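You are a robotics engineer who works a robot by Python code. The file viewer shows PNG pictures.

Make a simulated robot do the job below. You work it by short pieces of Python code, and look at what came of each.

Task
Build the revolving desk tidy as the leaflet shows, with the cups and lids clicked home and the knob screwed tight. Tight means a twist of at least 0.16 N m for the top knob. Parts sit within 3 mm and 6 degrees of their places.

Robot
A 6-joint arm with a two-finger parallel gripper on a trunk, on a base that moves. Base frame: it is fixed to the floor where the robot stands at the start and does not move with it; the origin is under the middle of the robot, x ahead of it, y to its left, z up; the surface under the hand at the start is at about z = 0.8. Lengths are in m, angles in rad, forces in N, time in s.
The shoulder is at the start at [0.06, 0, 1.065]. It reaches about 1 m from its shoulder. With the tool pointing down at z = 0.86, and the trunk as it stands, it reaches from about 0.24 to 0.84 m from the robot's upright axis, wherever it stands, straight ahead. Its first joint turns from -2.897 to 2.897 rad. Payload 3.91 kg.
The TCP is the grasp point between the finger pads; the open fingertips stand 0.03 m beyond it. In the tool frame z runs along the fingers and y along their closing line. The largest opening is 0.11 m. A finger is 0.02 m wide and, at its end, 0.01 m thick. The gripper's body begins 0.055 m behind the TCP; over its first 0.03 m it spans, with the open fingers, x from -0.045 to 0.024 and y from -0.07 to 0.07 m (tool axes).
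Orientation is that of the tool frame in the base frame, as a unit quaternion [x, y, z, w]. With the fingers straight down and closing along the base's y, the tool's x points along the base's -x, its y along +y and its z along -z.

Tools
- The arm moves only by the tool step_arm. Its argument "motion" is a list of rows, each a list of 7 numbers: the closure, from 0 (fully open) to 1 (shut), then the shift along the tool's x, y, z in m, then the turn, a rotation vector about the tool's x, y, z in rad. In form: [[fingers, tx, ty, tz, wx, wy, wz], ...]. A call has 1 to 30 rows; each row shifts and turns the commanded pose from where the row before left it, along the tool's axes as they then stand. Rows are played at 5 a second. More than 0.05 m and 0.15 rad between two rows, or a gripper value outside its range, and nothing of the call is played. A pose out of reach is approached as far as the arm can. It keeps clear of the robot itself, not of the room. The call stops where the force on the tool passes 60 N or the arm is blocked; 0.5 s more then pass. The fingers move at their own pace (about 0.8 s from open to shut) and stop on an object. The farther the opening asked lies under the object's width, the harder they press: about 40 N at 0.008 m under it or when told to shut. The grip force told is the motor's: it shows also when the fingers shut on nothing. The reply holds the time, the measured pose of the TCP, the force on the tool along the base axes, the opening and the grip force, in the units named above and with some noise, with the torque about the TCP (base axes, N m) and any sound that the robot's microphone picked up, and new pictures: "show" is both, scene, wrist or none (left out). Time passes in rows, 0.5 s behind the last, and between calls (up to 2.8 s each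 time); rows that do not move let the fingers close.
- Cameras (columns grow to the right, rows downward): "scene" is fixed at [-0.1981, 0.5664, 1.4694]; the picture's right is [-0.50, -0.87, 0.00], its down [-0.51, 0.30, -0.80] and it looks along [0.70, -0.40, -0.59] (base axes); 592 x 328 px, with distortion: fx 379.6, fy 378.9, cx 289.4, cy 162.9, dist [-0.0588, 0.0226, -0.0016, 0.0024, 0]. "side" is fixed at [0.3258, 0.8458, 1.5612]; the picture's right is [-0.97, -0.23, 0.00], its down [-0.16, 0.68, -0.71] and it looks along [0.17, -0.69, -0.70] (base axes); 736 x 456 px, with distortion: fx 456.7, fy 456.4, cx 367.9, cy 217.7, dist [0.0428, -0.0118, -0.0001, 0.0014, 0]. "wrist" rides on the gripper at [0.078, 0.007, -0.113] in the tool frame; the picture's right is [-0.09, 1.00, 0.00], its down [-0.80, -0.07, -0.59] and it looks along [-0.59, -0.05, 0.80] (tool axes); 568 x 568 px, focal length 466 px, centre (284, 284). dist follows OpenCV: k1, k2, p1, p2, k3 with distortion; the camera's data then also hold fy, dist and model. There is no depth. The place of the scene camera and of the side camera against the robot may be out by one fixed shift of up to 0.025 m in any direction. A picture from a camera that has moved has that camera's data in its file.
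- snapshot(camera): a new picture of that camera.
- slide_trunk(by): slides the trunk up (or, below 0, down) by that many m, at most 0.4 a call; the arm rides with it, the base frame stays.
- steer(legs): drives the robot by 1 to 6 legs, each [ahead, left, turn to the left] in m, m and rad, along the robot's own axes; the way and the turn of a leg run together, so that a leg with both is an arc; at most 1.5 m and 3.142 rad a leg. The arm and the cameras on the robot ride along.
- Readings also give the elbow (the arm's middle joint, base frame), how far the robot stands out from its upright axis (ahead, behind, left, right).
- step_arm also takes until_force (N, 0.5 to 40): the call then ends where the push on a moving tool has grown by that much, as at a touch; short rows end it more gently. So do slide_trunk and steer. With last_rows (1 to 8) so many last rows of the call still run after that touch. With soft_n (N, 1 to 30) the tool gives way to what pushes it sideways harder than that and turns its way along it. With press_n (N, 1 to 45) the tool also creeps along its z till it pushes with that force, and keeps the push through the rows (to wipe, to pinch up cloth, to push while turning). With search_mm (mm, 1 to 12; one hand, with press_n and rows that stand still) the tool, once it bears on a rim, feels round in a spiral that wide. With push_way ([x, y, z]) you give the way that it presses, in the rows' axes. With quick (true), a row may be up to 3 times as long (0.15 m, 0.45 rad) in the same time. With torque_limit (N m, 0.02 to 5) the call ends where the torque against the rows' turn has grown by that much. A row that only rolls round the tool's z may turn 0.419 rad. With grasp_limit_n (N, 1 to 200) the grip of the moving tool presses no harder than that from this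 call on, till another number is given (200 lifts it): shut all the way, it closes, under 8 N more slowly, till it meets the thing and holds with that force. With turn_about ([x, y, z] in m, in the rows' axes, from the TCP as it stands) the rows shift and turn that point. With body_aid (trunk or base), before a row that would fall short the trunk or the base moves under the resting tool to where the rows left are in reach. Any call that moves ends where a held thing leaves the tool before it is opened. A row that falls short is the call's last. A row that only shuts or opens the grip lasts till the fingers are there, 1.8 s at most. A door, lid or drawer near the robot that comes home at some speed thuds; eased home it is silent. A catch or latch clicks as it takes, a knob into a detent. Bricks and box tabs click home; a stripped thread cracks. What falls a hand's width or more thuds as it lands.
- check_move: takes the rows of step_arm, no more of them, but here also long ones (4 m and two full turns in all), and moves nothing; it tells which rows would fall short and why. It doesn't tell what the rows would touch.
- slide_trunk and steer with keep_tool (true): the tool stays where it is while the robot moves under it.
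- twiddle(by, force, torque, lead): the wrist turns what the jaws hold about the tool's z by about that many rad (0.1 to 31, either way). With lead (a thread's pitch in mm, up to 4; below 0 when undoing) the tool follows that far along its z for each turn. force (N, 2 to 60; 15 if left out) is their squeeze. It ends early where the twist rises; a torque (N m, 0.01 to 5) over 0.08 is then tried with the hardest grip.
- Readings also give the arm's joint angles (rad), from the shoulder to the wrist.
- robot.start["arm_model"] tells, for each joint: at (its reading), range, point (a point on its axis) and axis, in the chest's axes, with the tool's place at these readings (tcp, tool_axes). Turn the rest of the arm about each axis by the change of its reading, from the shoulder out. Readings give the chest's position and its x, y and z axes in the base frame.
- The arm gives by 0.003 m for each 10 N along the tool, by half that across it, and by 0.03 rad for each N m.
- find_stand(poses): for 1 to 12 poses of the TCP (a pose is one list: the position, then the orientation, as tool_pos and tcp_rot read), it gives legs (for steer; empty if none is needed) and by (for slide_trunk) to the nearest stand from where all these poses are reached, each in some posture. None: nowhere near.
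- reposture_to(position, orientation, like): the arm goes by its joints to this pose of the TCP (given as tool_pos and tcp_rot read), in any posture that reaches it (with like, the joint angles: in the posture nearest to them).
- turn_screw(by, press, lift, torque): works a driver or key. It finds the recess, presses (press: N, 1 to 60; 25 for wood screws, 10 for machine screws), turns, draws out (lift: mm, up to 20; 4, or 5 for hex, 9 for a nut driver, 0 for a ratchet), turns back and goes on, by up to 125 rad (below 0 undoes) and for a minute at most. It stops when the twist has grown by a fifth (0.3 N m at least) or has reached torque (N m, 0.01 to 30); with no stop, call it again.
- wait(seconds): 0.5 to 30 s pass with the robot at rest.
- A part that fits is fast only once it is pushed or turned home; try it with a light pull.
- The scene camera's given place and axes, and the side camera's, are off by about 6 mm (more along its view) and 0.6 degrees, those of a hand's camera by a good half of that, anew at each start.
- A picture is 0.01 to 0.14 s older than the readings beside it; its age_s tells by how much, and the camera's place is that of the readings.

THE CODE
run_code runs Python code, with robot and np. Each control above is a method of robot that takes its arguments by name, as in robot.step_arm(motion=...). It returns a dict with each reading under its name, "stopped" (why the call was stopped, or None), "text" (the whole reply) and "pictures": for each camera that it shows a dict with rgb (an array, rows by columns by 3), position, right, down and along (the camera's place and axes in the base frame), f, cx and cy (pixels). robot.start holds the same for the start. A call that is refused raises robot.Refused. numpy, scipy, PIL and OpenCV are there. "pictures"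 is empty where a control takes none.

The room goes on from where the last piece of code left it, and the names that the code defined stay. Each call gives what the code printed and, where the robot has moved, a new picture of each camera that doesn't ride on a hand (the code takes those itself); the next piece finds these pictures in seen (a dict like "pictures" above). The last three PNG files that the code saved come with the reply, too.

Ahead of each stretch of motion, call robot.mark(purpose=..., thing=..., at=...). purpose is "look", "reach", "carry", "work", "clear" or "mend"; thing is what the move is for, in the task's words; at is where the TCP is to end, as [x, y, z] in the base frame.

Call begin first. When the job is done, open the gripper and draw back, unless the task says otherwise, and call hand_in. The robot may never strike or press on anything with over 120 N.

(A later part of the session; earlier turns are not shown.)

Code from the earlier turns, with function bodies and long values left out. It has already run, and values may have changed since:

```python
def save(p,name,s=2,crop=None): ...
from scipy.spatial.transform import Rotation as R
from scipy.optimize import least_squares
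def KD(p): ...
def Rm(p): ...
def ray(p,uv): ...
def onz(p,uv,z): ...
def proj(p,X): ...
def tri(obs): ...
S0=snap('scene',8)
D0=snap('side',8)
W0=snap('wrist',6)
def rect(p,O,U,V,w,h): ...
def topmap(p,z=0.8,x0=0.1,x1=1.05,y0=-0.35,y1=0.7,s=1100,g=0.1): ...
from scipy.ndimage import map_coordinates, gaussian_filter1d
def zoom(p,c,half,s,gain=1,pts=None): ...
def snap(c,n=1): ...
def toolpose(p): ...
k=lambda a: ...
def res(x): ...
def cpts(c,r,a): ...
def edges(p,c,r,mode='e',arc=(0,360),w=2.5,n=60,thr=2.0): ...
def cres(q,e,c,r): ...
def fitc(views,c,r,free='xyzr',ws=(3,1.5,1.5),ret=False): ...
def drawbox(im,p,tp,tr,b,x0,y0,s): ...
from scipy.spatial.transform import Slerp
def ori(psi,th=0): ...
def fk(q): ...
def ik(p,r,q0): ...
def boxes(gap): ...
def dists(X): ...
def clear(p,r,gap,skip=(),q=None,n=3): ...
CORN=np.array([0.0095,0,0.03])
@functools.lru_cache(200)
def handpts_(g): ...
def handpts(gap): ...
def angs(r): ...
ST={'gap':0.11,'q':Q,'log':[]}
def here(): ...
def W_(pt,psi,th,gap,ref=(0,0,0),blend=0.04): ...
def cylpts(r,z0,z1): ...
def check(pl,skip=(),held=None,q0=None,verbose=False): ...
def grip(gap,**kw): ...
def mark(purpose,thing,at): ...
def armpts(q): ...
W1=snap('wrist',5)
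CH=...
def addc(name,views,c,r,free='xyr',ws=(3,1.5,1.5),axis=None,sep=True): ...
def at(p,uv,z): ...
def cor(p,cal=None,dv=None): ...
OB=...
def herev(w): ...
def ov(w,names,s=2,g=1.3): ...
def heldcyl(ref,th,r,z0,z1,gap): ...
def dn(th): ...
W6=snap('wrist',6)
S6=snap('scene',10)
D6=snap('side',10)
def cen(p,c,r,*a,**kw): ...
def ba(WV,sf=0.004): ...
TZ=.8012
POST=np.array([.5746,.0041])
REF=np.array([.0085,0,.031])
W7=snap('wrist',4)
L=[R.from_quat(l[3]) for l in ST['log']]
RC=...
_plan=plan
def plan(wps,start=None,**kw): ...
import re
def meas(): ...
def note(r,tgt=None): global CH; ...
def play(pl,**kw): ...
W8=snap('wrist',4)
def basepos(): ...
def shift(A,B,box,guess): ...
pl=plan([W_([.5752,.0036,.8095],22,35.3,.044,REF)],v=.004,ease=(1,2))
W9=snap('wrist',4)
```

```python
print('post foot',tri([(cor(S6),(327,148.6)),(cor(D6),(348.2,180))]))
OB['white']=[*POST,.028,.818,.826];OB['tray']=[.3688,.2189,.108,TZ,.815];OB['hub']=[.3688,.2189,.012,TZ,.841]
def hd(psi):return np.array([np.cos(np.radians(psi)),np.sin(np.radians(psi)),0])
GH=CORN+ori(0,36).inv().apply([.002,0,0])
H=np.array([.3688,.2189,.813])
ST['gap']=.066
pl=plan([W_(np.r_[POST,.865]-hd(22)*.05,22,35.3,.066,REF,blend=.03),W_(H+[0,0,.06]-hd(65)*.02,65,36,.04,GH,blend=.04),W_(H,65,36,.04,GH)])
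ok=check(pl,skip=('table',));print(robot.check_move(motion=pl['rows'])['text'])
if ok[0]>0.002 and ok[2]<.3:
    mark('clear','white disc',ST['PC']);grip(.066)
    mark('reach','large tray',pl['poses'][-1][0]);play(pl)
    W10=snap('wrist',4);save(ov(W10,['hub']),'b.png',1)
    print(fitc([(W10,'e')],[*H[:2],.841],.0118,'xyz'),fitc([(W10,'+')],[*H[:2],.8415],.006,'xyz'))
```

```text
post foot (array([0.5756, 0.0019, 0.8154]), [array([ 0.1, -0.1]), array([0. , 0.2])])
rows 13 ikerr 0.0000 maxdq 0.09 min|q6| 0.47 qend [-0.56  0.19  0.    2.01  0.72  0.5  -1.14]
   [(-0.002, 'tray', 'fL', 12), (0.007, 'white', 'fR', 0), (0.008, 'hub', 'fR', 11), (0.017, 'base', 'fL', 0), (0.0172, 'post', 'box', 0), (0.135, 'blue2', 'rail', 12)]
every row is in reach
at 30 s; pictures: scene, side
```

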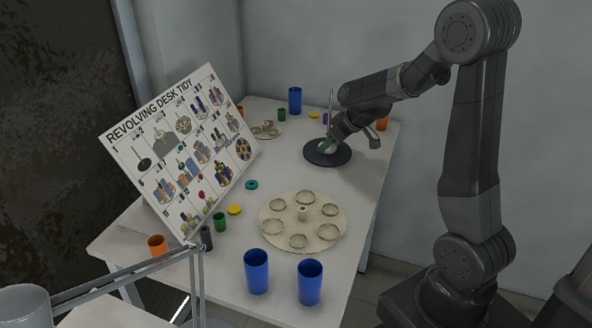

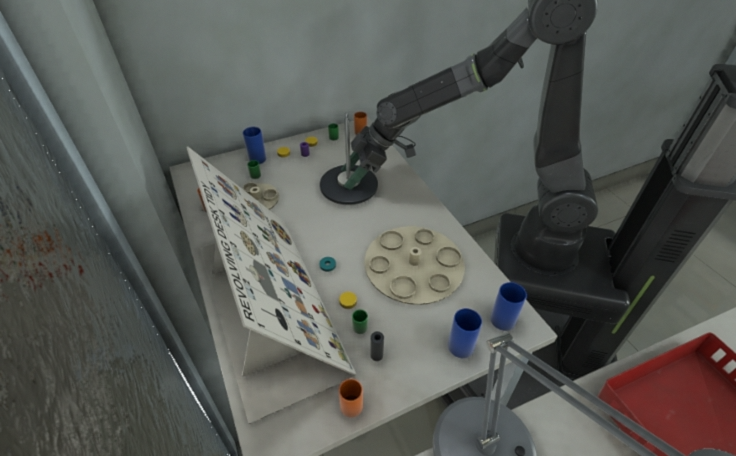

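```python
mark('clear','white disc',ST['PC']);grip(.066)
mark('reach','large tray',pl['poses'][-1][0]);play(pl)
W10=snap('wrist',4);save(ov(W10,['hub']),'b.png',1)
print(fitc([(W10,'e')],[*H[:2],.841],.0118,'xyz'),fitc([(W10,'+')],[*H[:2],.8415],.006,'xyz'))
print('tray far edge',fitc([(W10,(1,0,-1),(110,250))],[*H[:2],.805],.108,'xy'),fitc([(W10,(-1,0,1),(110,250))],[*H[:2],.805],.108,'xy'))
for an,r0 in[(82,.0261),(22,.0211),(-38,.0261),(-98,.0211),(142,.0211)]:
    c=np.r_[H[:2],.815]+hd(an)*.075;
    try:x=fitc([(W10,'r')],c,r0,'xyz',ws=(5,2,1.5));print(an,x,x[0][:3]-c)
    except Exception as e:print(an,'no')
S=snap('scene',5);D=snap('side',5);print('white',fitc([(S,'-',(100,260)),(D,'-',(100,260))],[*POST,.826],.028,'xyz'))
```

```text
t 30.6 stop None | pos [0.5633 0.0013 0.8491] cam-cmd [-1.5  2.1 -0.1] read-cmd [-1.   1.1 -0.5] ang [21.95 35.72  0.02] F [-0.5, -1.0, 1.2] M [0.02, 0.0, 0.01] gap 0.0662 grip 0.0 {'mean force': [0.6, -1.62, 1.0]}
t 34.0 stop None | pos [0.3652 0.2079 0.8414] cam-cmd [ 2.  -1.  -1.2] read-cmd [ 0.9  0.8 -2.5] ang [64.8  36.04 -0.12] F [-0.1, -0.3, 0.5] M [0.04, -0.02, 0.01] gap 0.0413 grip 0.1 {}
(array([0.3706, 0.2204, 0.8392, 0.0118]), 0.09, 49) (array([0.369 , 0.2173, 0.8404, 0.006 ]), 0.11, 60)
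Traceback (most recent call last):
  File "code27", line 6, in <module>
    print('tray far edge',fitc([(W10,(1,0,-1),(110,250))],[*H[:2],.805],.108,'xy'),fitc([(W10,(-1,0,1),(110,250))],[*H[:2],.805],.108,'xy'))
                          ~~~~^^^^^^^^^^^^^^^^^^^^^^^^^^^^^^^^^^^^^^^^^^^^^^^^^^^^
  File "code7", line 32, in fitc
    s=least_squares(f,x[idx],loss='cauchy',f_scale=0.4,x_scale=1e-3,diff_step=None);x[idx]=s.x
  File "code7", line 31, in f
    return np.concatenate([cres(q,e,z[:3],z[3]) for q,(p,e) in zip(Q,E)])
           ~~~~~~~~~~~~~~^^^^^^^^^^^^^^^^^^^^^^^^^^^^^^^^^^^^^^^^^^^^^^^^
ValueError: need at least one array to concatenate
at 34 s; pictures: scene, side, b.png
```

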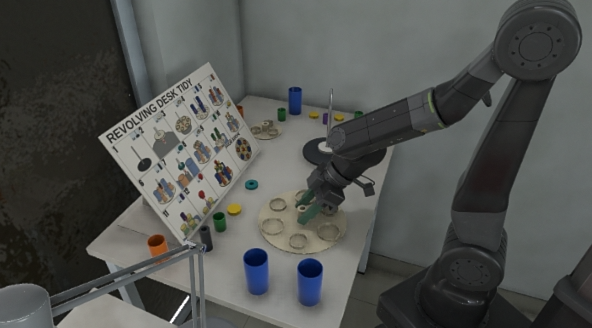

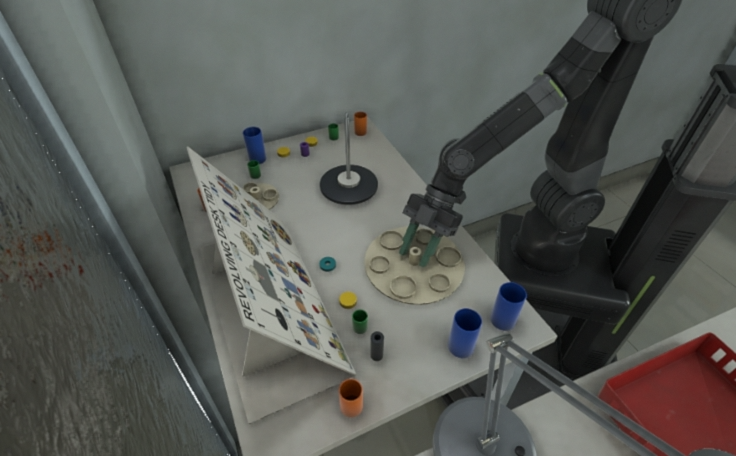

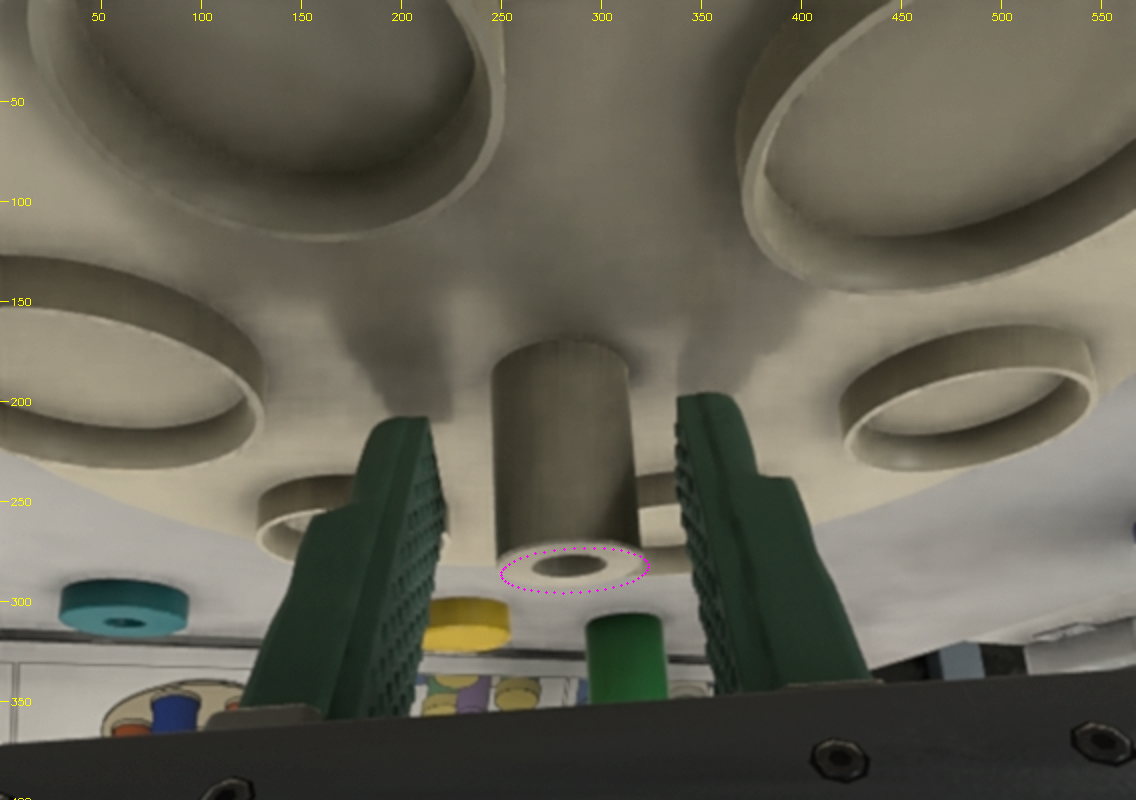

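```python
grip(.012,grasp_limit_n=40)
W11=snap('wrist',5)
def fitrig(ps,model,x0,free,ws=(4,2,1.5),rs=None):
    """model: list of (radius from axis, angle deg, dz, r, mode); x=(x,y,z,yaw deg,dR)"""
    x=np.r_[x0,0.][:5].astype(float);idx=['xyzaR'.index(f) for f in free]
    def C(x,m):return x[:3]+hd(m[1]+x[3])*(m[0]+(x[4] if m[0] else 0))+[0,0,m[2]]
    Qs=[cor(p) if 'cam' in p else p for p in ps]
    for w in ws:
        E=[(q,m,edges(q,C(x,m),m[3],*m[4:],w=w,thr=1.2)) for q in Qs for m in model if (C(x,m)-q['position'])@q['along']>.06];E=[e for e in E if len(e[2])>5]
        def f(y):
            z=x.copy();z[idx]=y;return np.concatenate([cres(q,e,C(z,m),m[3]) for q,m,e in E])
        s=least_squares(f,x[idx],loss='cauchy',f_scale=.5,x_scale=np.array([1e-3,1e-3,1e-3,1,1e-3])[idx]);x[idx]=s.x
    fitrig.pts=np.vstack([cpts(C(x,m),m[3],np.linspace(0,6.28,40)) for m in model])
    return x,round(float(np.median(abs(s.fun))),2),len(s.fun)
TRAY=[(.075,a,.014,.0261,'r') for a in(0,120,240)]+[(.075,a,.014,.0211,'r') for a in(60,180,300)]
x=fitrig([W11],TRAY,[.3695,.2189,.800,82],'xyza',ws=(7,4,2,1.5));print(x,fitrig([W11],TRAY,x[0],'xyzaR'))
p,rr=here();print('in hand',rr.inv().apply(x[0][:3]-p))
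print('hub top',fitc([(W11,'+')],x[0][:3]+[0,0,.04],.006,'zr'),fitc([(W11,'e',(-70,70))],x[0][:3]+[0,0,.004],.012,'zr'))
save(zoom(W11,(284,284),284,2,1.3,proj(cor(W11),fitrig.pts))[:800],'b.png',1)
S=snap('scene',5);D=snap('side',5);print('white',fitc([(D,'-',(100,260))],[*POST,.826],.028,'xz'))
print(fitrig([S0,D0,W0,W1],TRAY,[.3688,.2189,.801,82],'xyzaR',ws=(2,1.2)),fitrig([S,D],TRAY,[.3688,.2189,.801,82],'xyza',ws=(1.5,1.2)))
```

```text
t 34.8 stop None | pos [0.3653 0.2082 0.8412] cam-cmd [ 2.1 -0.6 -1.5] read-cmd [ 1.   1.1 -2.7] ang [64.83 36.06 -0.05] F [-0.2, -0.7, 0.6] M [0.09, 0.04, 0.0] gap 0.0228 grip 40.2 {'mean force': [-0.17, -0.39, 0.4]}
(array([ 0.3698,  0.2154,  0.8001, 81.8432,  0.    ]), 0.37, 206) (array([ 0.3705,  0.2167,  0.7995, 81.9944,  0.0007]), 0.2, 215)
in hand [ 0.0171 -0.0001  0.0386]
hub top (array([0.3698, 0.2154, 0.8408, 0.0058]), 0.2, 60) (array([0.3698, 0.2154, 0.8051, 0.0119]), 0.32, 15)
white (array([0.5743, 0.0041, 0.8267, 0.028 ]), 0.0, 58)
(array([ 0.3687,  0.2188,  0.8006, 82.141 ,  0.0007]), 0.12, 1149) (array([ 0.3694,  0.2189,  0.8017, 81.9361,  0.    ]), 0.31, 623)
at 35 s; pictures: scene, side, b.png
```

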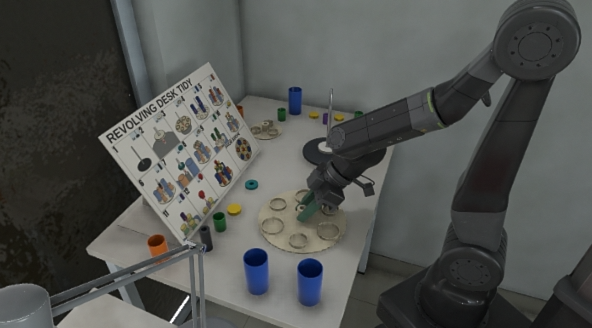

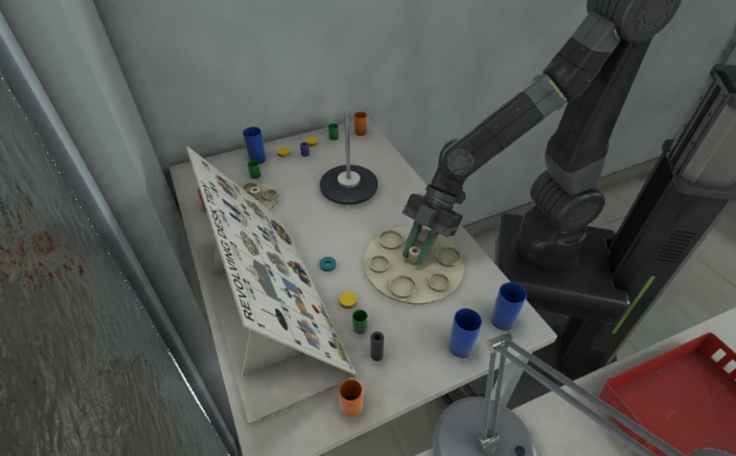

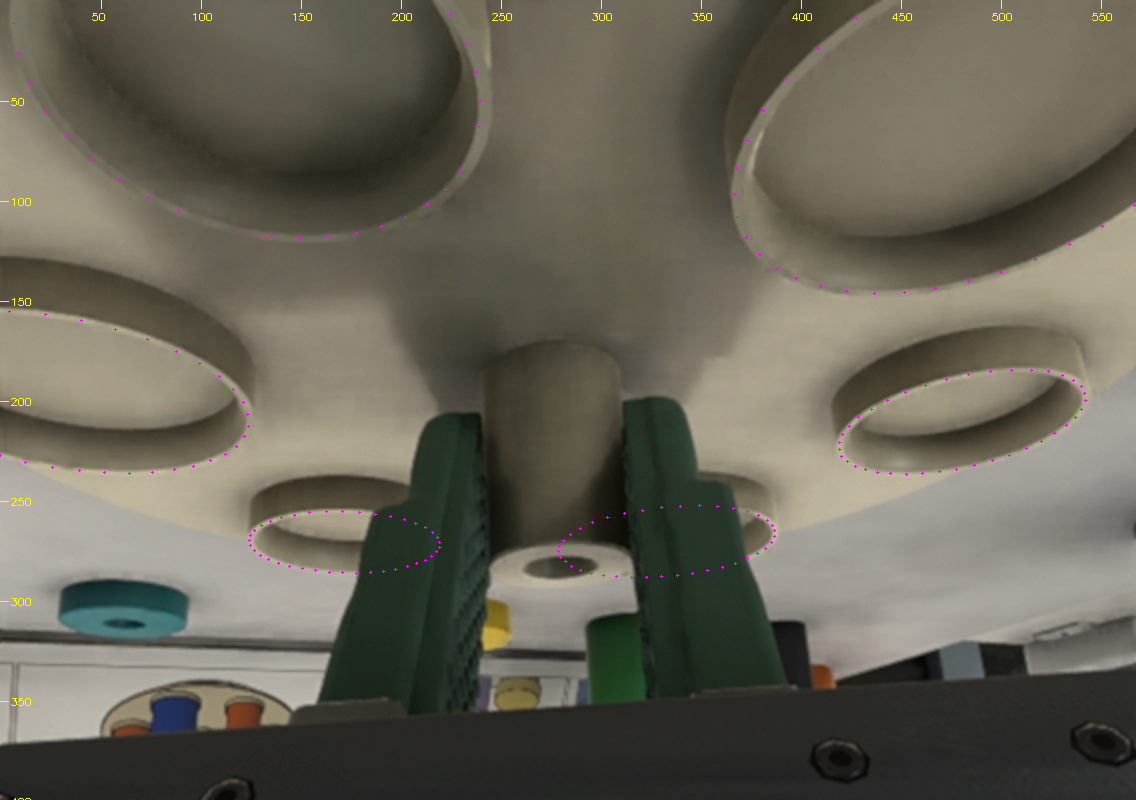

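```python
TRAY=[(.0757,a,.014,.0261,'r') for a in(0,120,240)]+[(.0757,a,.014,.0211,'r') for a in(60,180,300)]
x=fitrig([W11],TRAY,[.3705,.2167,.7995,82],'xyza',ws=(2,1.5));p,rr=here();REF=rr.inv().apply(x[0][:3]+[0,0,.0008]-p);print(x,REF)
del OB['tray'],OB['hub']
b=ST['PC']+ST['RC'].apply(REF)
pl=plan([W_(b+[0,0,.06],65,36,.012,REF,blend=.04),W_([.46,.125,1.036],45,36,.012,REF,blend=.045),W_([*POST,1.036],22,36,.012,REF,blend=.015),W_([*POST,1.022],22,36,.012,REF)],v=.036)
ok=check(pl,held=heldcyl(REF,36,.108,0,.014,.023),skip=('table',))
if ok[0]>0.004 and ok[2]<.3:
    mark('carry','large tray',W_([*POST,.826],22,36,0,REF));play(pl)
    W12=snap('wrist',4);S=snap('scene',8);D=snap('side',8)
    p,rr=here();x=fitrig([W12],TRAY,[*(p+rr.apply(REF)),39],'xyza');print(x,rr.inv().apply(x[0][:3]+[0,0,.0008]-p))
    save(zoom(W12,(284,284),284,2,1.3,proj(cor(W12),fitrig.pts))[:800],'b.png',1)
    x=fitrig([S,D],TRAY,x[0],'xyza',ws=(2,1.5,1.2));print(x)
    save(np.hstack([zoom(S,(331,85),50,6,1.3,proj(cor(S),fitrig.pts)),zoom(D,(347,108),60,5,1.3,proj(cor(D),fitrig.pts))]),'a.png',1)
```

```text
(array([ 0.3704,  0.2166,  0.7995, 81.9908,  0.    ]), 0.21, 215) [ 0.0159 -0.0002  0.0392]
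rows 15 ikerr 0.0000 maxdq 0.12 min|q6| 0.53 qend [-0.05  0.19  0.    1.39  0.23  0.97 -0.41]
   [(0.0092, 'post', 'held', 14), (0.0199, 'post', 'fL', 14), (0.0479, 'lid1', 'held', 0), (0.0606, 'teal', 'held', 0), (0.0749, 'green1', 'held', 0), (0.0807, 'blue1', 'held', 0)]
t 38.8 stop None | pos [ 0.5648 -0.0015  1.0654] cam-cmd [ 0.5 -1.7  2.3] read-cmd [-1.1 -2.1  1.4] ang [22.04 36.26 -0.07] F [0.7, 0.5, -3.0] M [-0.04, 0.01, -0.01] gap 0.0228 grip 39.7 {}
(array([ 0.5754,  0.0026,  1.0236, 39.2668,  0.    ]), 0.28, 217) [ 0.0158 -0.0001  0.0393]
(array([ 0.574 ,  0.0047,  1.0246, 38.5663,  0.    ]), 0.33, 616)
at 39 s; pictures: scene, side, b.png, a.png
```

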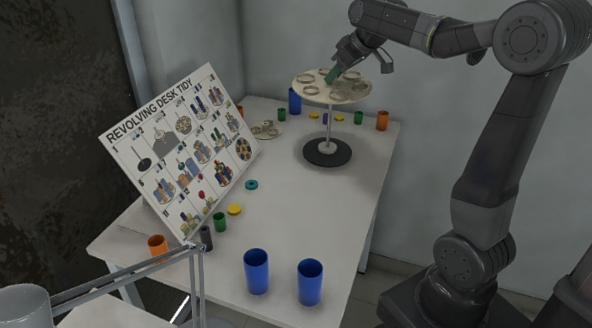

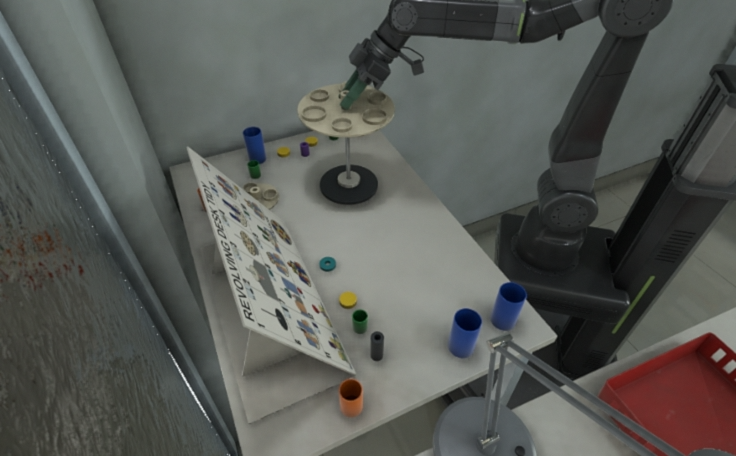

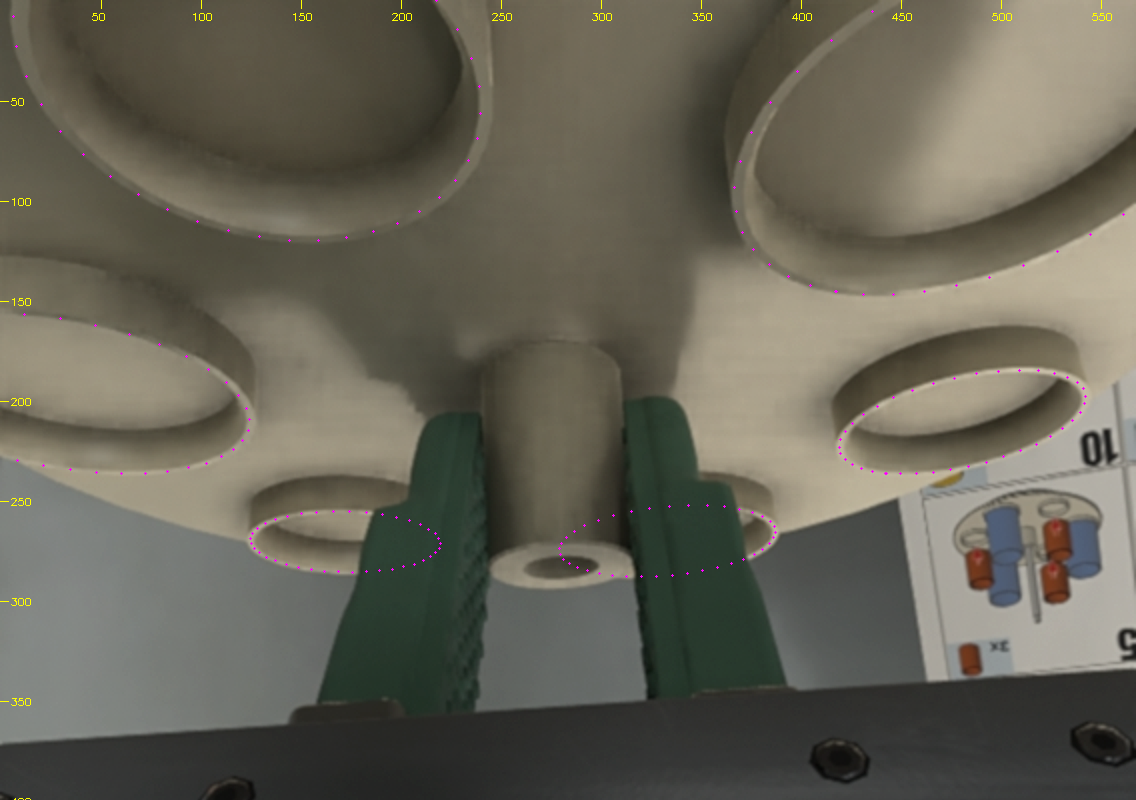

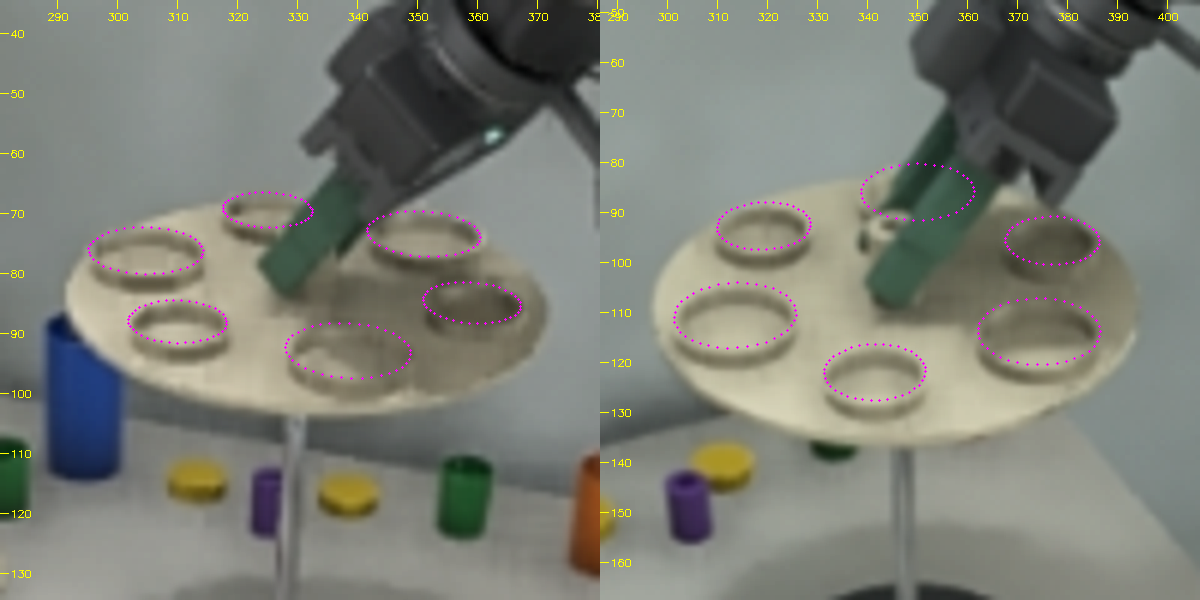

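```python
for rr_ in(.107,.108,.109):
    M=[(0,0,.004,rr_,(-1,0,1),(90,270)),(0,0,0,rr_,(-1,0,1),(-90,90))]
    print(rr_,fitrig([S,D],M,[.5746,.004,1.0235,0],'xyz',ws=(2,1.5)),fitrig([S,D],M,[.5746,.004,1.0235,0],'xy',ws=(2,1.5)),fitrig([S0,D6],M,[.3688,.2189,.801,0],'xyz',ws=(2,1.5)))
p6,r6=herev(W6);p,rr=here()
for ref,bd,bs in[([0,.0,-.08],(356,36,392,78),(335,32,366,64))]:
    a6=p6+r6.apply(ref);a=p+rr.apply(ref)
    sd_=shift(D6,D,bd,proj(cor(D),a)-proj(cor(D6),a6));ss_=shift(S6,S,bs,proj(cor(S),a)-proj(cor(S6),a6))
    X,e=tri([(cor(D),proj(cor(D6),a6)+sd_[:2]),(cor(S),proj(cor(S6),a6)+ss_[:2])]);print(X-a+p+rr.apply(REF),e)
```

```text
0.107 (array([0.5748, 0.0045, 1.024 , 0.    , 0.    ]), 0.29, 213) (array([0.5751, 0.0039, 1.0235, 0.    , 0.    ]), 0.3, 211) (array([0.3686, 0.2187, 0.8012, 0.    , 0.    ]), 0.2, 240)
0.108 (array([0.5753, 0.0034, 1.0235, 0.    , 0.    ]), 0.2, 215) (array([0.5753, 0.0034, 1.0235, 0.    , 0.    ]), 0.2, 215) (array([0.3691, 0.2177, 0.8   , 0.    , 0.    ]), 0.2, 240)
0.109 (array([0.5763, 0.0025, 1.023 , 0.    , 0.    ]), 0.3, 215) (array([0.5759, 0.003 , 1.0235, 0.    , 0.    ]), 0.31, 217) (array([0.3703, 0.2165, 0.7983, 0.    , 0.    ]), 0.4, 237)
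[0.5739 0.003  1.0231] [array([ 0., -0.]), array([-0.,  0.])]
at 39 s; pictures: none, as the robot has not moved
```

```python
ST['PC']=np.array([.5747,.0034,1.0235])-ST['RC'].apply(REF)
pl=plan([W_([.5745,.004,1.016],22,35.8,.012,REF,blend=0),W_([.5749,.0033,.824],22,35.6,.012,REF)],v=.0075,ease=(1.5,2));check(pl,skip=('base','table','white'))
r=play(pl,until_force=4.5)
W13=snap('wrist',4);save(ov(W13,['post']),'b.png',1);print('tray bottom',meas()+ST['RC'].apply(REF))
```

```text
rows 29 ikerr 0.0000 maxdq 0.02 min|q6| 0.49 qend [-0.04  0.4   0.    1.7   0.43  0.49 -0.67]
   [(0.0004, 'post', 'fR', 25), (0.1592, 'or3', 'rail', 28), (0.1608, 'stray', 'fR', 28), (0.1655, 'green3', 'rail', 28), (0.1774, 'base', 'arm', 28), (0.1786, 'leaflet', 'fR', 27)]
t 42.2 stop stopped in row 10: the force on the tool changed by as much as was asked; the commanded pose now lies on the row's line, as far along as the tool got | pos [ 0.5651 -0.0002  1.0028] cam-cmd [-0.1 -0.9  0.5] read-cmd [-0.3  0.2 -1.3] ang [21.84 35.8   0.08] F [-0.7, -2.3, -2.6] M [-0.09, 0.05, 0.0] gap 0.0228 grip 39.8 {}
tray bottom [0.5744 0.0033 0.9617]
at 42 s; pictures: scene, side, b.png
```

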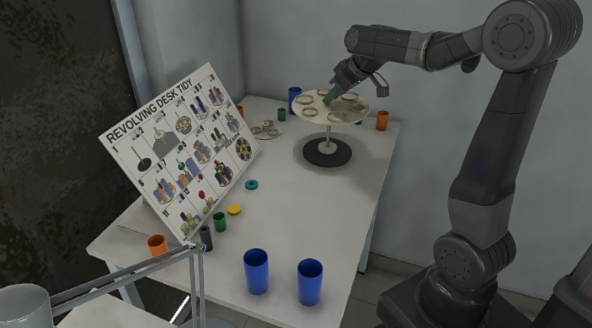

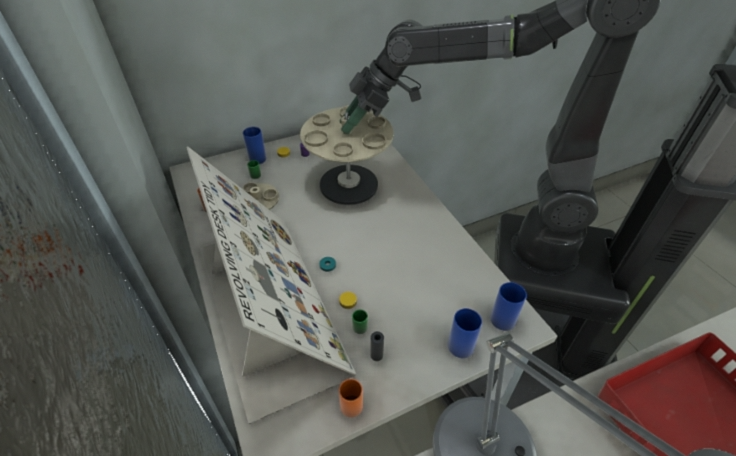

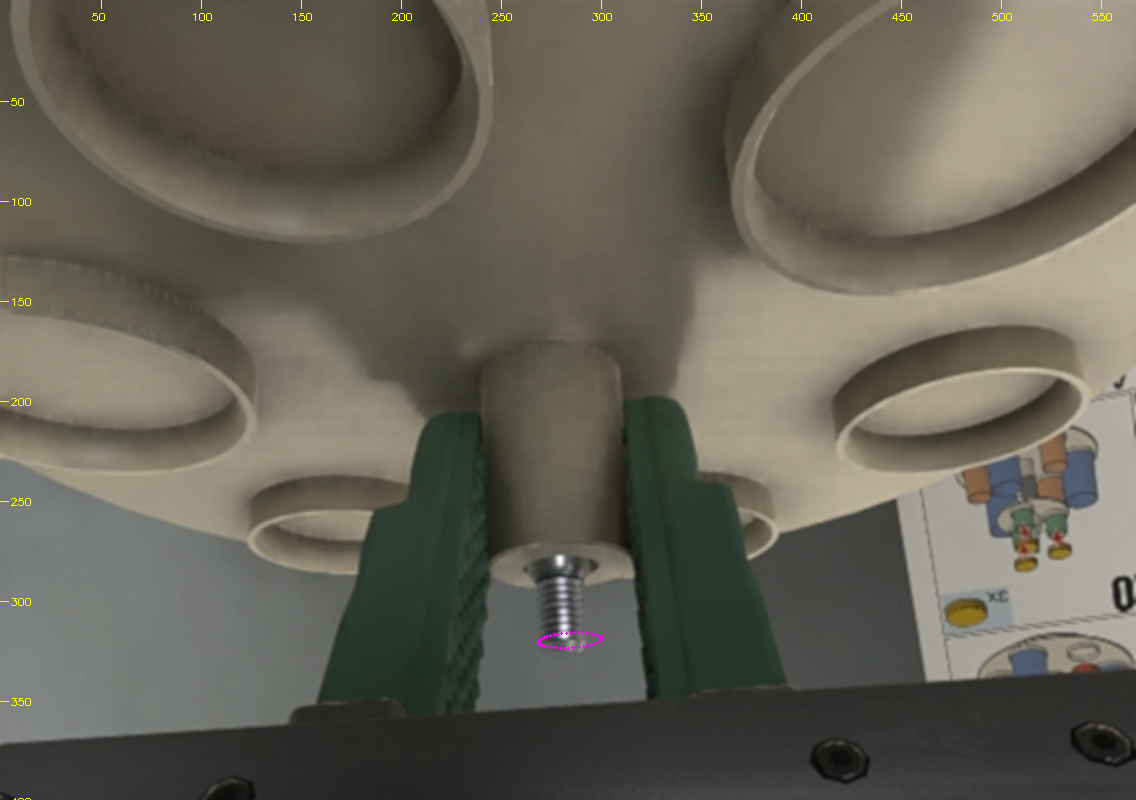

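```python
pl=plan([W_([.5744,.0030,.955],22,35.8,.012,REF,blend=0),W_([.5748,.0027,.824],22,35.6,.012,REF)],v=.0075,ease=(1.5,2))
r=play(pl,until_force=8)
W13=snap('wrist',4);save(ov(W13,['post']),'b.png',1);print('tray bottom',meas()+ST['RC'].apply(REF))
```

```text
t 48.8 stop stopped in row 20: the force on the tool changed by as much as was asked; the commanded pose now lies on the row's line, as far along as the tool got | pos [0.5647 0.0001 0.8686] cam-cmd [-0.8  1.1  1. ] read-cmd [-1.   1.  -1.9] ang [21.88 35.99  0.13] F [-1.0, -1.4, -0.8] M [-0.05, -0.03, -0.02] gap 0.0228 grip 40.2 {}
tray bottom [0.5739 0.0036 0.8275]
at 49 s; pictures: scene, side, b.png
```

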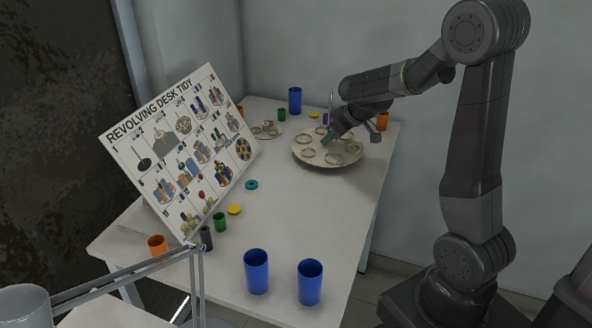

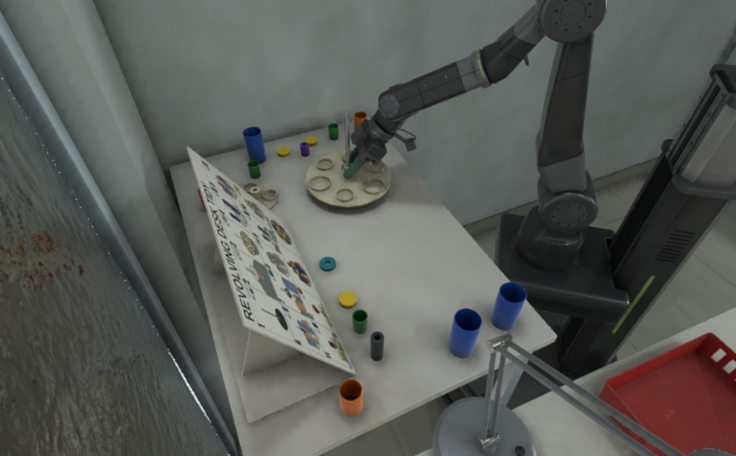

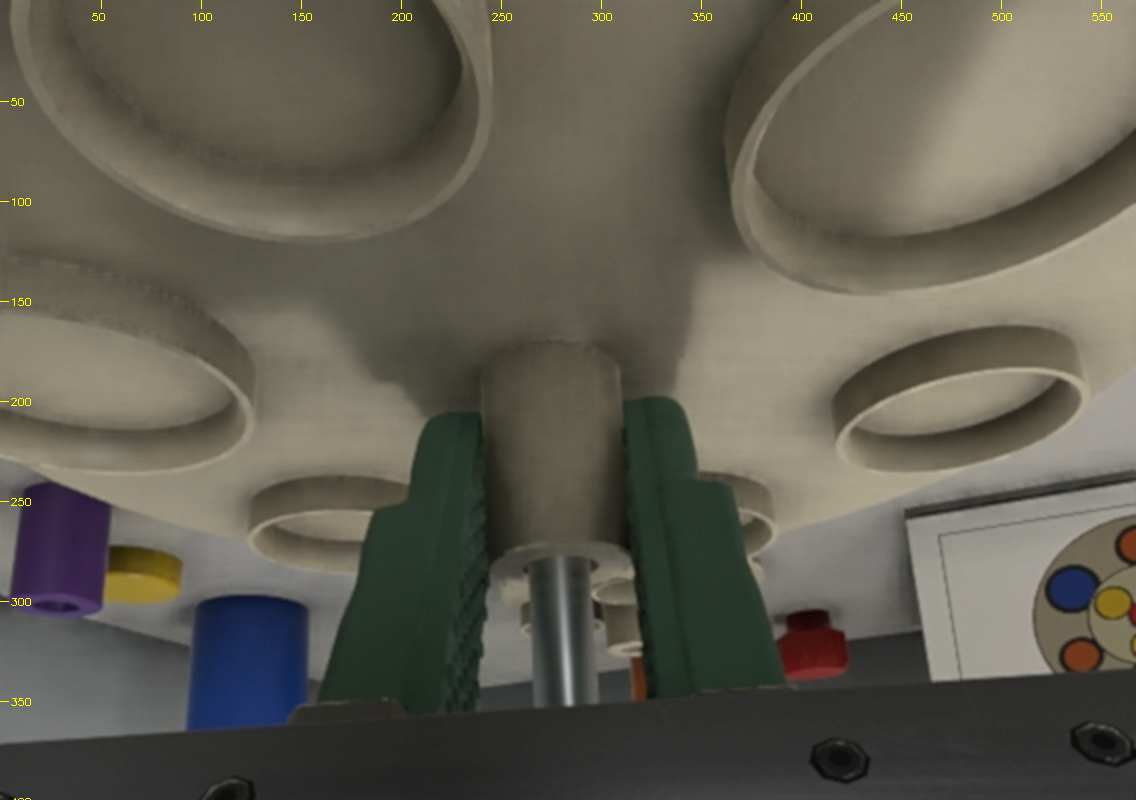

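```python
print('knob top',tri([(cor(W6),(378,165)),(cor(W7),(387,190.5)),(cor(W13),(407.5,335.5))]))
print('or2 rim',at(W8,(326,254.3),.859))
OB.update({'tray':[*POST,.108,.827,.841],'hub':[*POST,.012,.827,.867],'blue1':[.2534,.3959,.024,TZ,.889],'blue2':[.179,.3189,.024,TZ,.889],'blue3':[.8462,-.0427,.024,TZ,.889],'dark':[.399,.4503,.012,TZ,.8625],'green1':[.4418,.4015,.015,TZ,.841],'or1':[.4196,.5512,.019,TZ,.86],'lid1':[.4815,.3496,.0175,TZ,.8095],'teal':[.5485,.2693,.018,TZ,.8093],'stray':[.7838,.1071,.056,TZ,.815],'shub':[.7838,.1071,.012,TZ,.8295],'or3':[.6062,-.2379,.019,TZ,.859],'green3':[.6731,-.1903,.015,TZ,.841],'green2':[.822,.0241,.015,TZ,.841],'purple':[.7266,-.0956,.012,TZ,.835],'lid2':[.7865,-.085,.0175,TZ,.8095]})
ST['PC']=meas();ST['gap']=.04
TIP=np.array([0,0,.03]);c=np.array(OB['blue1'][:2])
pl=plan([W_(np.r_[POST,.875]-hd(22)*.05,22,35.6,.04,REF,blend=.03),W_([*c,.925],20,0,.066,TIP,blend=.03),W_([*c,.857],20,0,.066,TIP)])
ok=check(pl,skip=('table',))
if ok[0]>0.001 and ok[2]<.3:
    mark('clear','large tray',ST['PC']);grip(.04)
    mark('reach','blue cup',pl['poses'][-1][0]);play(pl)
    W=snap('wrist',4);save(ov(W,['blue1']),'b.png',1)
```

```text
knob top (array([0.8225, 0.2169, 0.8317]), [array([-0.2, -0. ]), array([0. , 0.1]), array([ 0.2, -0. ])])
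or2 rim [0.875  0.1622 0.859 ]
rows 18 ikerr 0.0000 maxdq 0.21 min|q6| 0.51 qend [-1.27  0.41  0.    1.56 -0.    1.17  0.92]
   [(0.0071, 'tray', 'fL', 0), (0.0079, 'hub', 'fL', 0), (0.009, 'blue1', 'fR2', 17), (0.0149, 'post', 'fL', 0), (0.0221, 'white', 'fL', 0), (0.0362, 'lamp', 'rail', 15)]
t 49.3 stop None | pos [0.5647 0.0006 0.8676] cam-cmd [-0.1  1.2 -0.9] read-cmd [ 0.2  0.2 -1.9] ang [21.8  35.9   0.18] F [-0.4, -0.2, -0.7] M [0.01, -0.02, 0.03] gap 0.04 grip 0.0 {'mean force': [-0.2, -0.87, -0.43]}
t 53.9 stop None | pos [0.2546 0.3957 0.8887] cam-cmd [ 0.9 -0.2  2.4] read-cmd [1.5 0.1 0.3] ang [20.09  0.44  0.1 ] F [-0.1, -0.4, -0.2] M [0.0, -0.03, 0.0] gap 0.0657 grip 0.2 {}
at 54 s; pictures: scene, side, b.png
```

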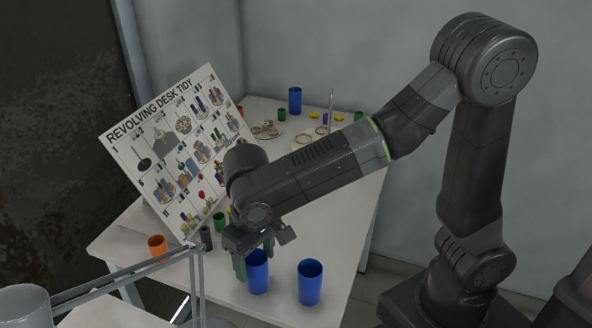

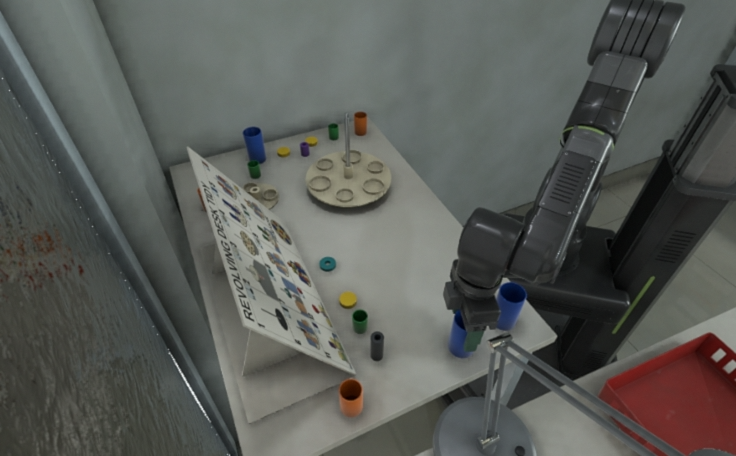

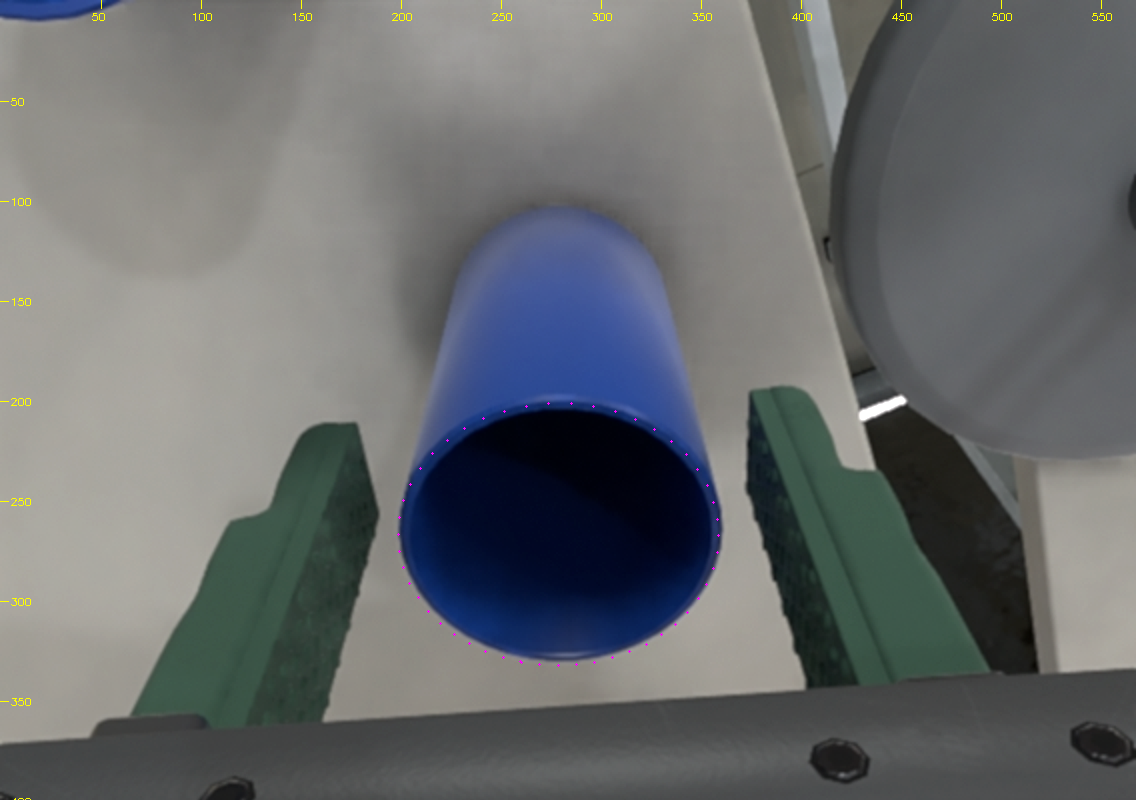

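```python
r=grip(.034,grasp_limit_n=35)
W=snap('wrist',4);p,rr=here()
top=fitc([(W,(1,1,-1.),(80,280))],[*c,.889],.024,'xyz',ws=(6,3,1.5));print(top,rr.inv().apply(top[0][:3]-p))
bot=fitc([(W,(1,0,-1),(-80,80))],[*top[0][:2],.802],.024,'xyr',ws=(5,3,1.5));print(bot,rr.inv().apply(bot[0][:3]-p))
D=snap('side',6);TR_=fitrig([D],TRAY,[*POST,.828,39],'xya',ws=(2,1.2))[0];print(TR_)
REF=rr.inv().apply(np.r_[top[0][:2],.802]-p);print(REF)
del OB['blue1']
def sock(a):return np.r_[POST,.831]+hd(a)*.0757
s_=sock(TR_[3]);ST['PC']=(ST['PC']+meas())/2;b=ST['PC']+ST['RC'].apply(REF)
pl=plan([W_(b+[0,0,.065],20,0,.034,REF,blend=.05),W_([.60,.09,.875],5,0,.034,REF,blend=.04),W_(s_+[0,0,.024],2,0,.034,REF)])
ok=check(pl,held=heldcyl(REF,0,.024,0,.088,.048),skip=('table',))
if ok[0]>0.004 and ok[2]<.3:
    mark('carry','blue cup',W_(s_,2,0,0,REF));play(pl)
    W=snap('wrist',4);p,rr=here()
    x=fitrig([W],TRAY,[*POST,.8275,TR_[3]],'xyza',ws=(6,3,1.5));print(x,'socket',x[0][:3]+hd(x[0][3])*.0757,'cup',p+rr.apply(REF))
    save(zoom(W,(284,284),284,2,1.3,proj(cor(W),np.vstack([fitrig.pts,cpts(p+rr.apply(REF),.024,np.linspace(0,6.28,40))])))[:800],'b.png',1)
```

```text
t 56.3 stop None | pos [0.2545 0.3962 0.8896] cam-cmd [ 0.9 -0.4  2.4] read-cmd [1.2 1.3 1.9] ang [20.21  0.59  0.01] F [0.5, -0.1, 0.7] M [0.01, -0.03, -0.01] gap 0.0458 grip 31.0 {'mean force': [-0.01, 0.01, 0.17]}
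(array([0.2521, 0.3946, 0.8884, 0.024 ]), 0.11, 60) [ 0.0024 -0.0001  0.001 ]
(array([0.2513, 0.3945, 0.802 , 0.024 ]), 0.1, 60) [0.0041 0.0001 0.0874]
[ 0.5745  0.0046  0.828  38.8063  0.    ]
[ 0.0033 -0.0001  0.0874]
rows 17 ikerr 0.0000 maxdq 0.09 min|q6| 1.20 qend [-0.2   0.66  0.    1.02 -0.    1.46  0.17]
   [(0.014, 'tray', 'held', 16), (0.0204, 'post', 'rail', 14), (0.0362, 'lamp', 'rail', 0), (0.0375, 'white', 'held', 16), (0.0398, 'hub', 'held', 16), (0.044, 'base', 'held', 16)]
t 60.2 stop None | pos [0.6365 0.0503 0.9425] cam-cmd [-0.4 -0.6  1. ] read-cmd [-0.4 -2.  -1.6] ang [1.91 0.13 0.13] F [0.4, 0.1, -0.3] M [-0.02, -0.03, -0.01] gap 0.0461 grip 30.8 {}
(array([ 0.5741,  0.0044,  0.8279, 38.7918,  0.    ]), 0.11, 120) socket [0.6331 0.0518 0.8279] cup [0.6334 0.0512 0.856 ]
at 60 s; pictures: scene, side, b.png
```

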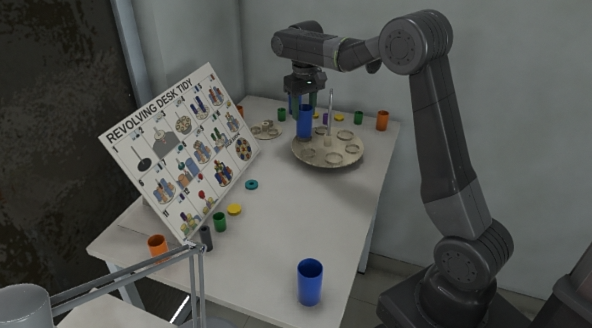

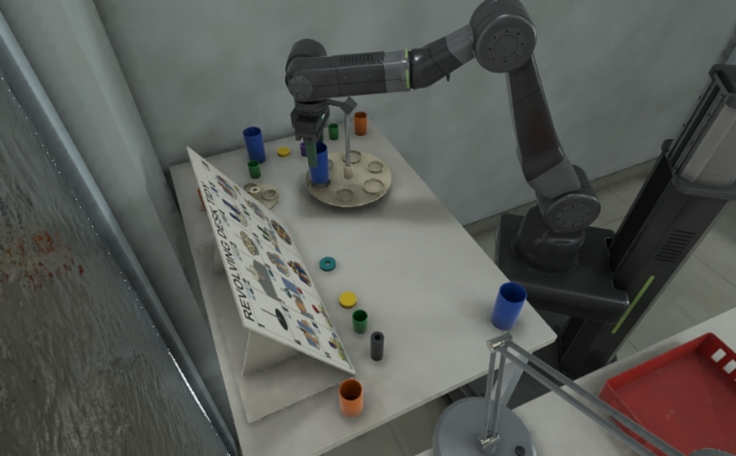

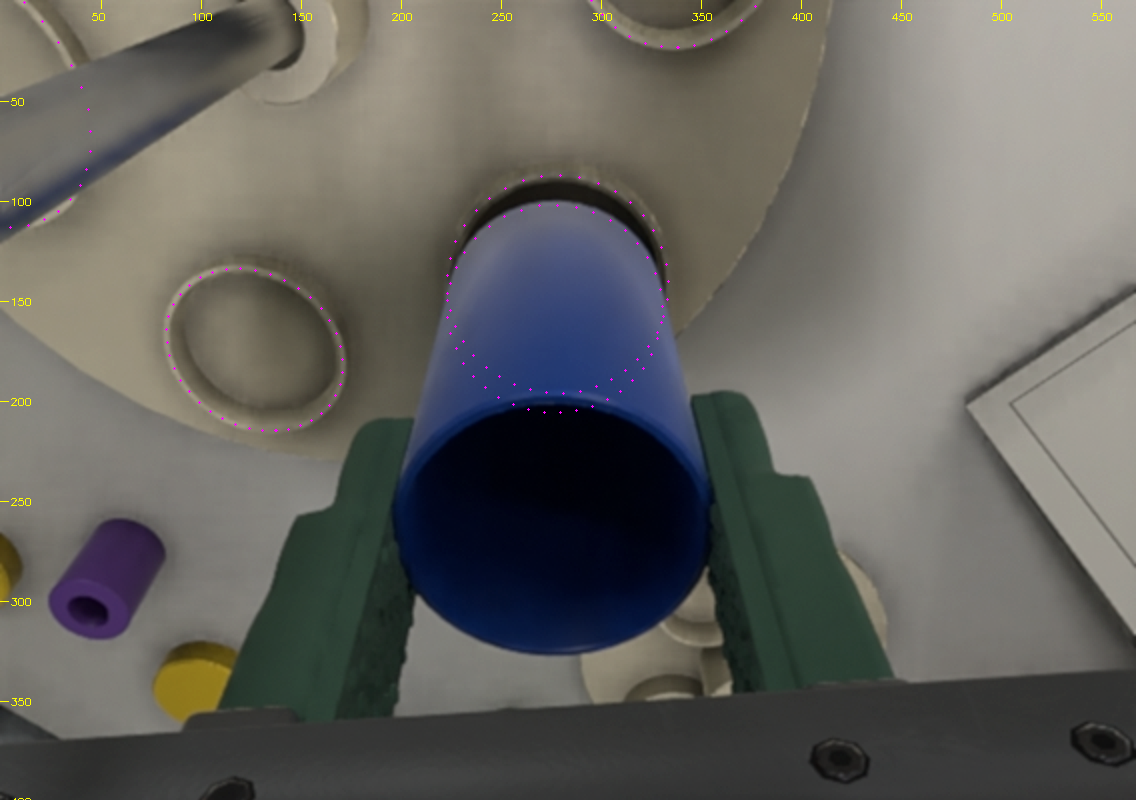

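```python
b=p+rr.apply(REF)
bot=fitc([(W,'e',(-75,75))],b,.024,'xy',ws=(4,2,1.5));print(bot,rr.inv().apply(bot[0][:3]-p))
sk=x[0][:3]+hd(x[0][3])*.0757+[0,0,.014]
inn=fitc([(W,'+',(-70,70))],sk,.025,'xyr',ws=(2,1.5,1.5));print(inn,fitc([(W,'+',(-70,70))],sk,.025,'r',ws=(2,1.5,1.5)))
print('small socket',fitc([(W,'+')],x[0][:3]+hd(x[0][3]-60)*.0757+[0,0,.014],.020,'xyr',ws=(2,1.5,1.5)),x[0][:3]+hd(x[0][3]-60)*.0757)
REF=rr.inv().apply(bot[0][:3]-p);ST['PC']=p
pl=plan([W_(sk+[0,0,.005],2,.5,.034,REF,blend=.003),W_(sk-[0,0,.012],2,.5,.034,REF)],v=.004)
r=play(pl,until_force=6);print('cup foot',here()[0]+here()[1].apply(REF))
```

```text
(array([0.6325, 0.0513, 0.856 , 0.024 ]), 0.1, 60) [0.0042 0.0001 0.0874]
(array([0.6331, 0.0518, 0.8419, 0.0256]), 0.1, 51) (array([0.6331, 0.0518, 0.8419, 0.0256]), 0.1, 51)
small socket (array([ 0.6446, -0.0231,  0.8419,  0.0203]), 0.19, 53) [ 0.6447 -0.023   0.8279]
t 62.5 stop stopped in row 9: the force on the tool changed by as much as was asked; the commanded pose now lies on the row's line, as far along as the tool got | pos [0.6377 0.0515 0.9205] cam-cmd [ 1.1 -0.   1.4] read-cmd [ 1.2 -0.3 -2.2] ang [ 1.81  0.17 -0.14] F [-3.2, -1.0, 0.6] M [-0.02, 0.06, -0.03] gap 0.0461 grip 31.5 {'heard': 'snap'}
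cup foot [0.6337 0.0516 0.8345]
at 62 s; pictures: scene, side
```

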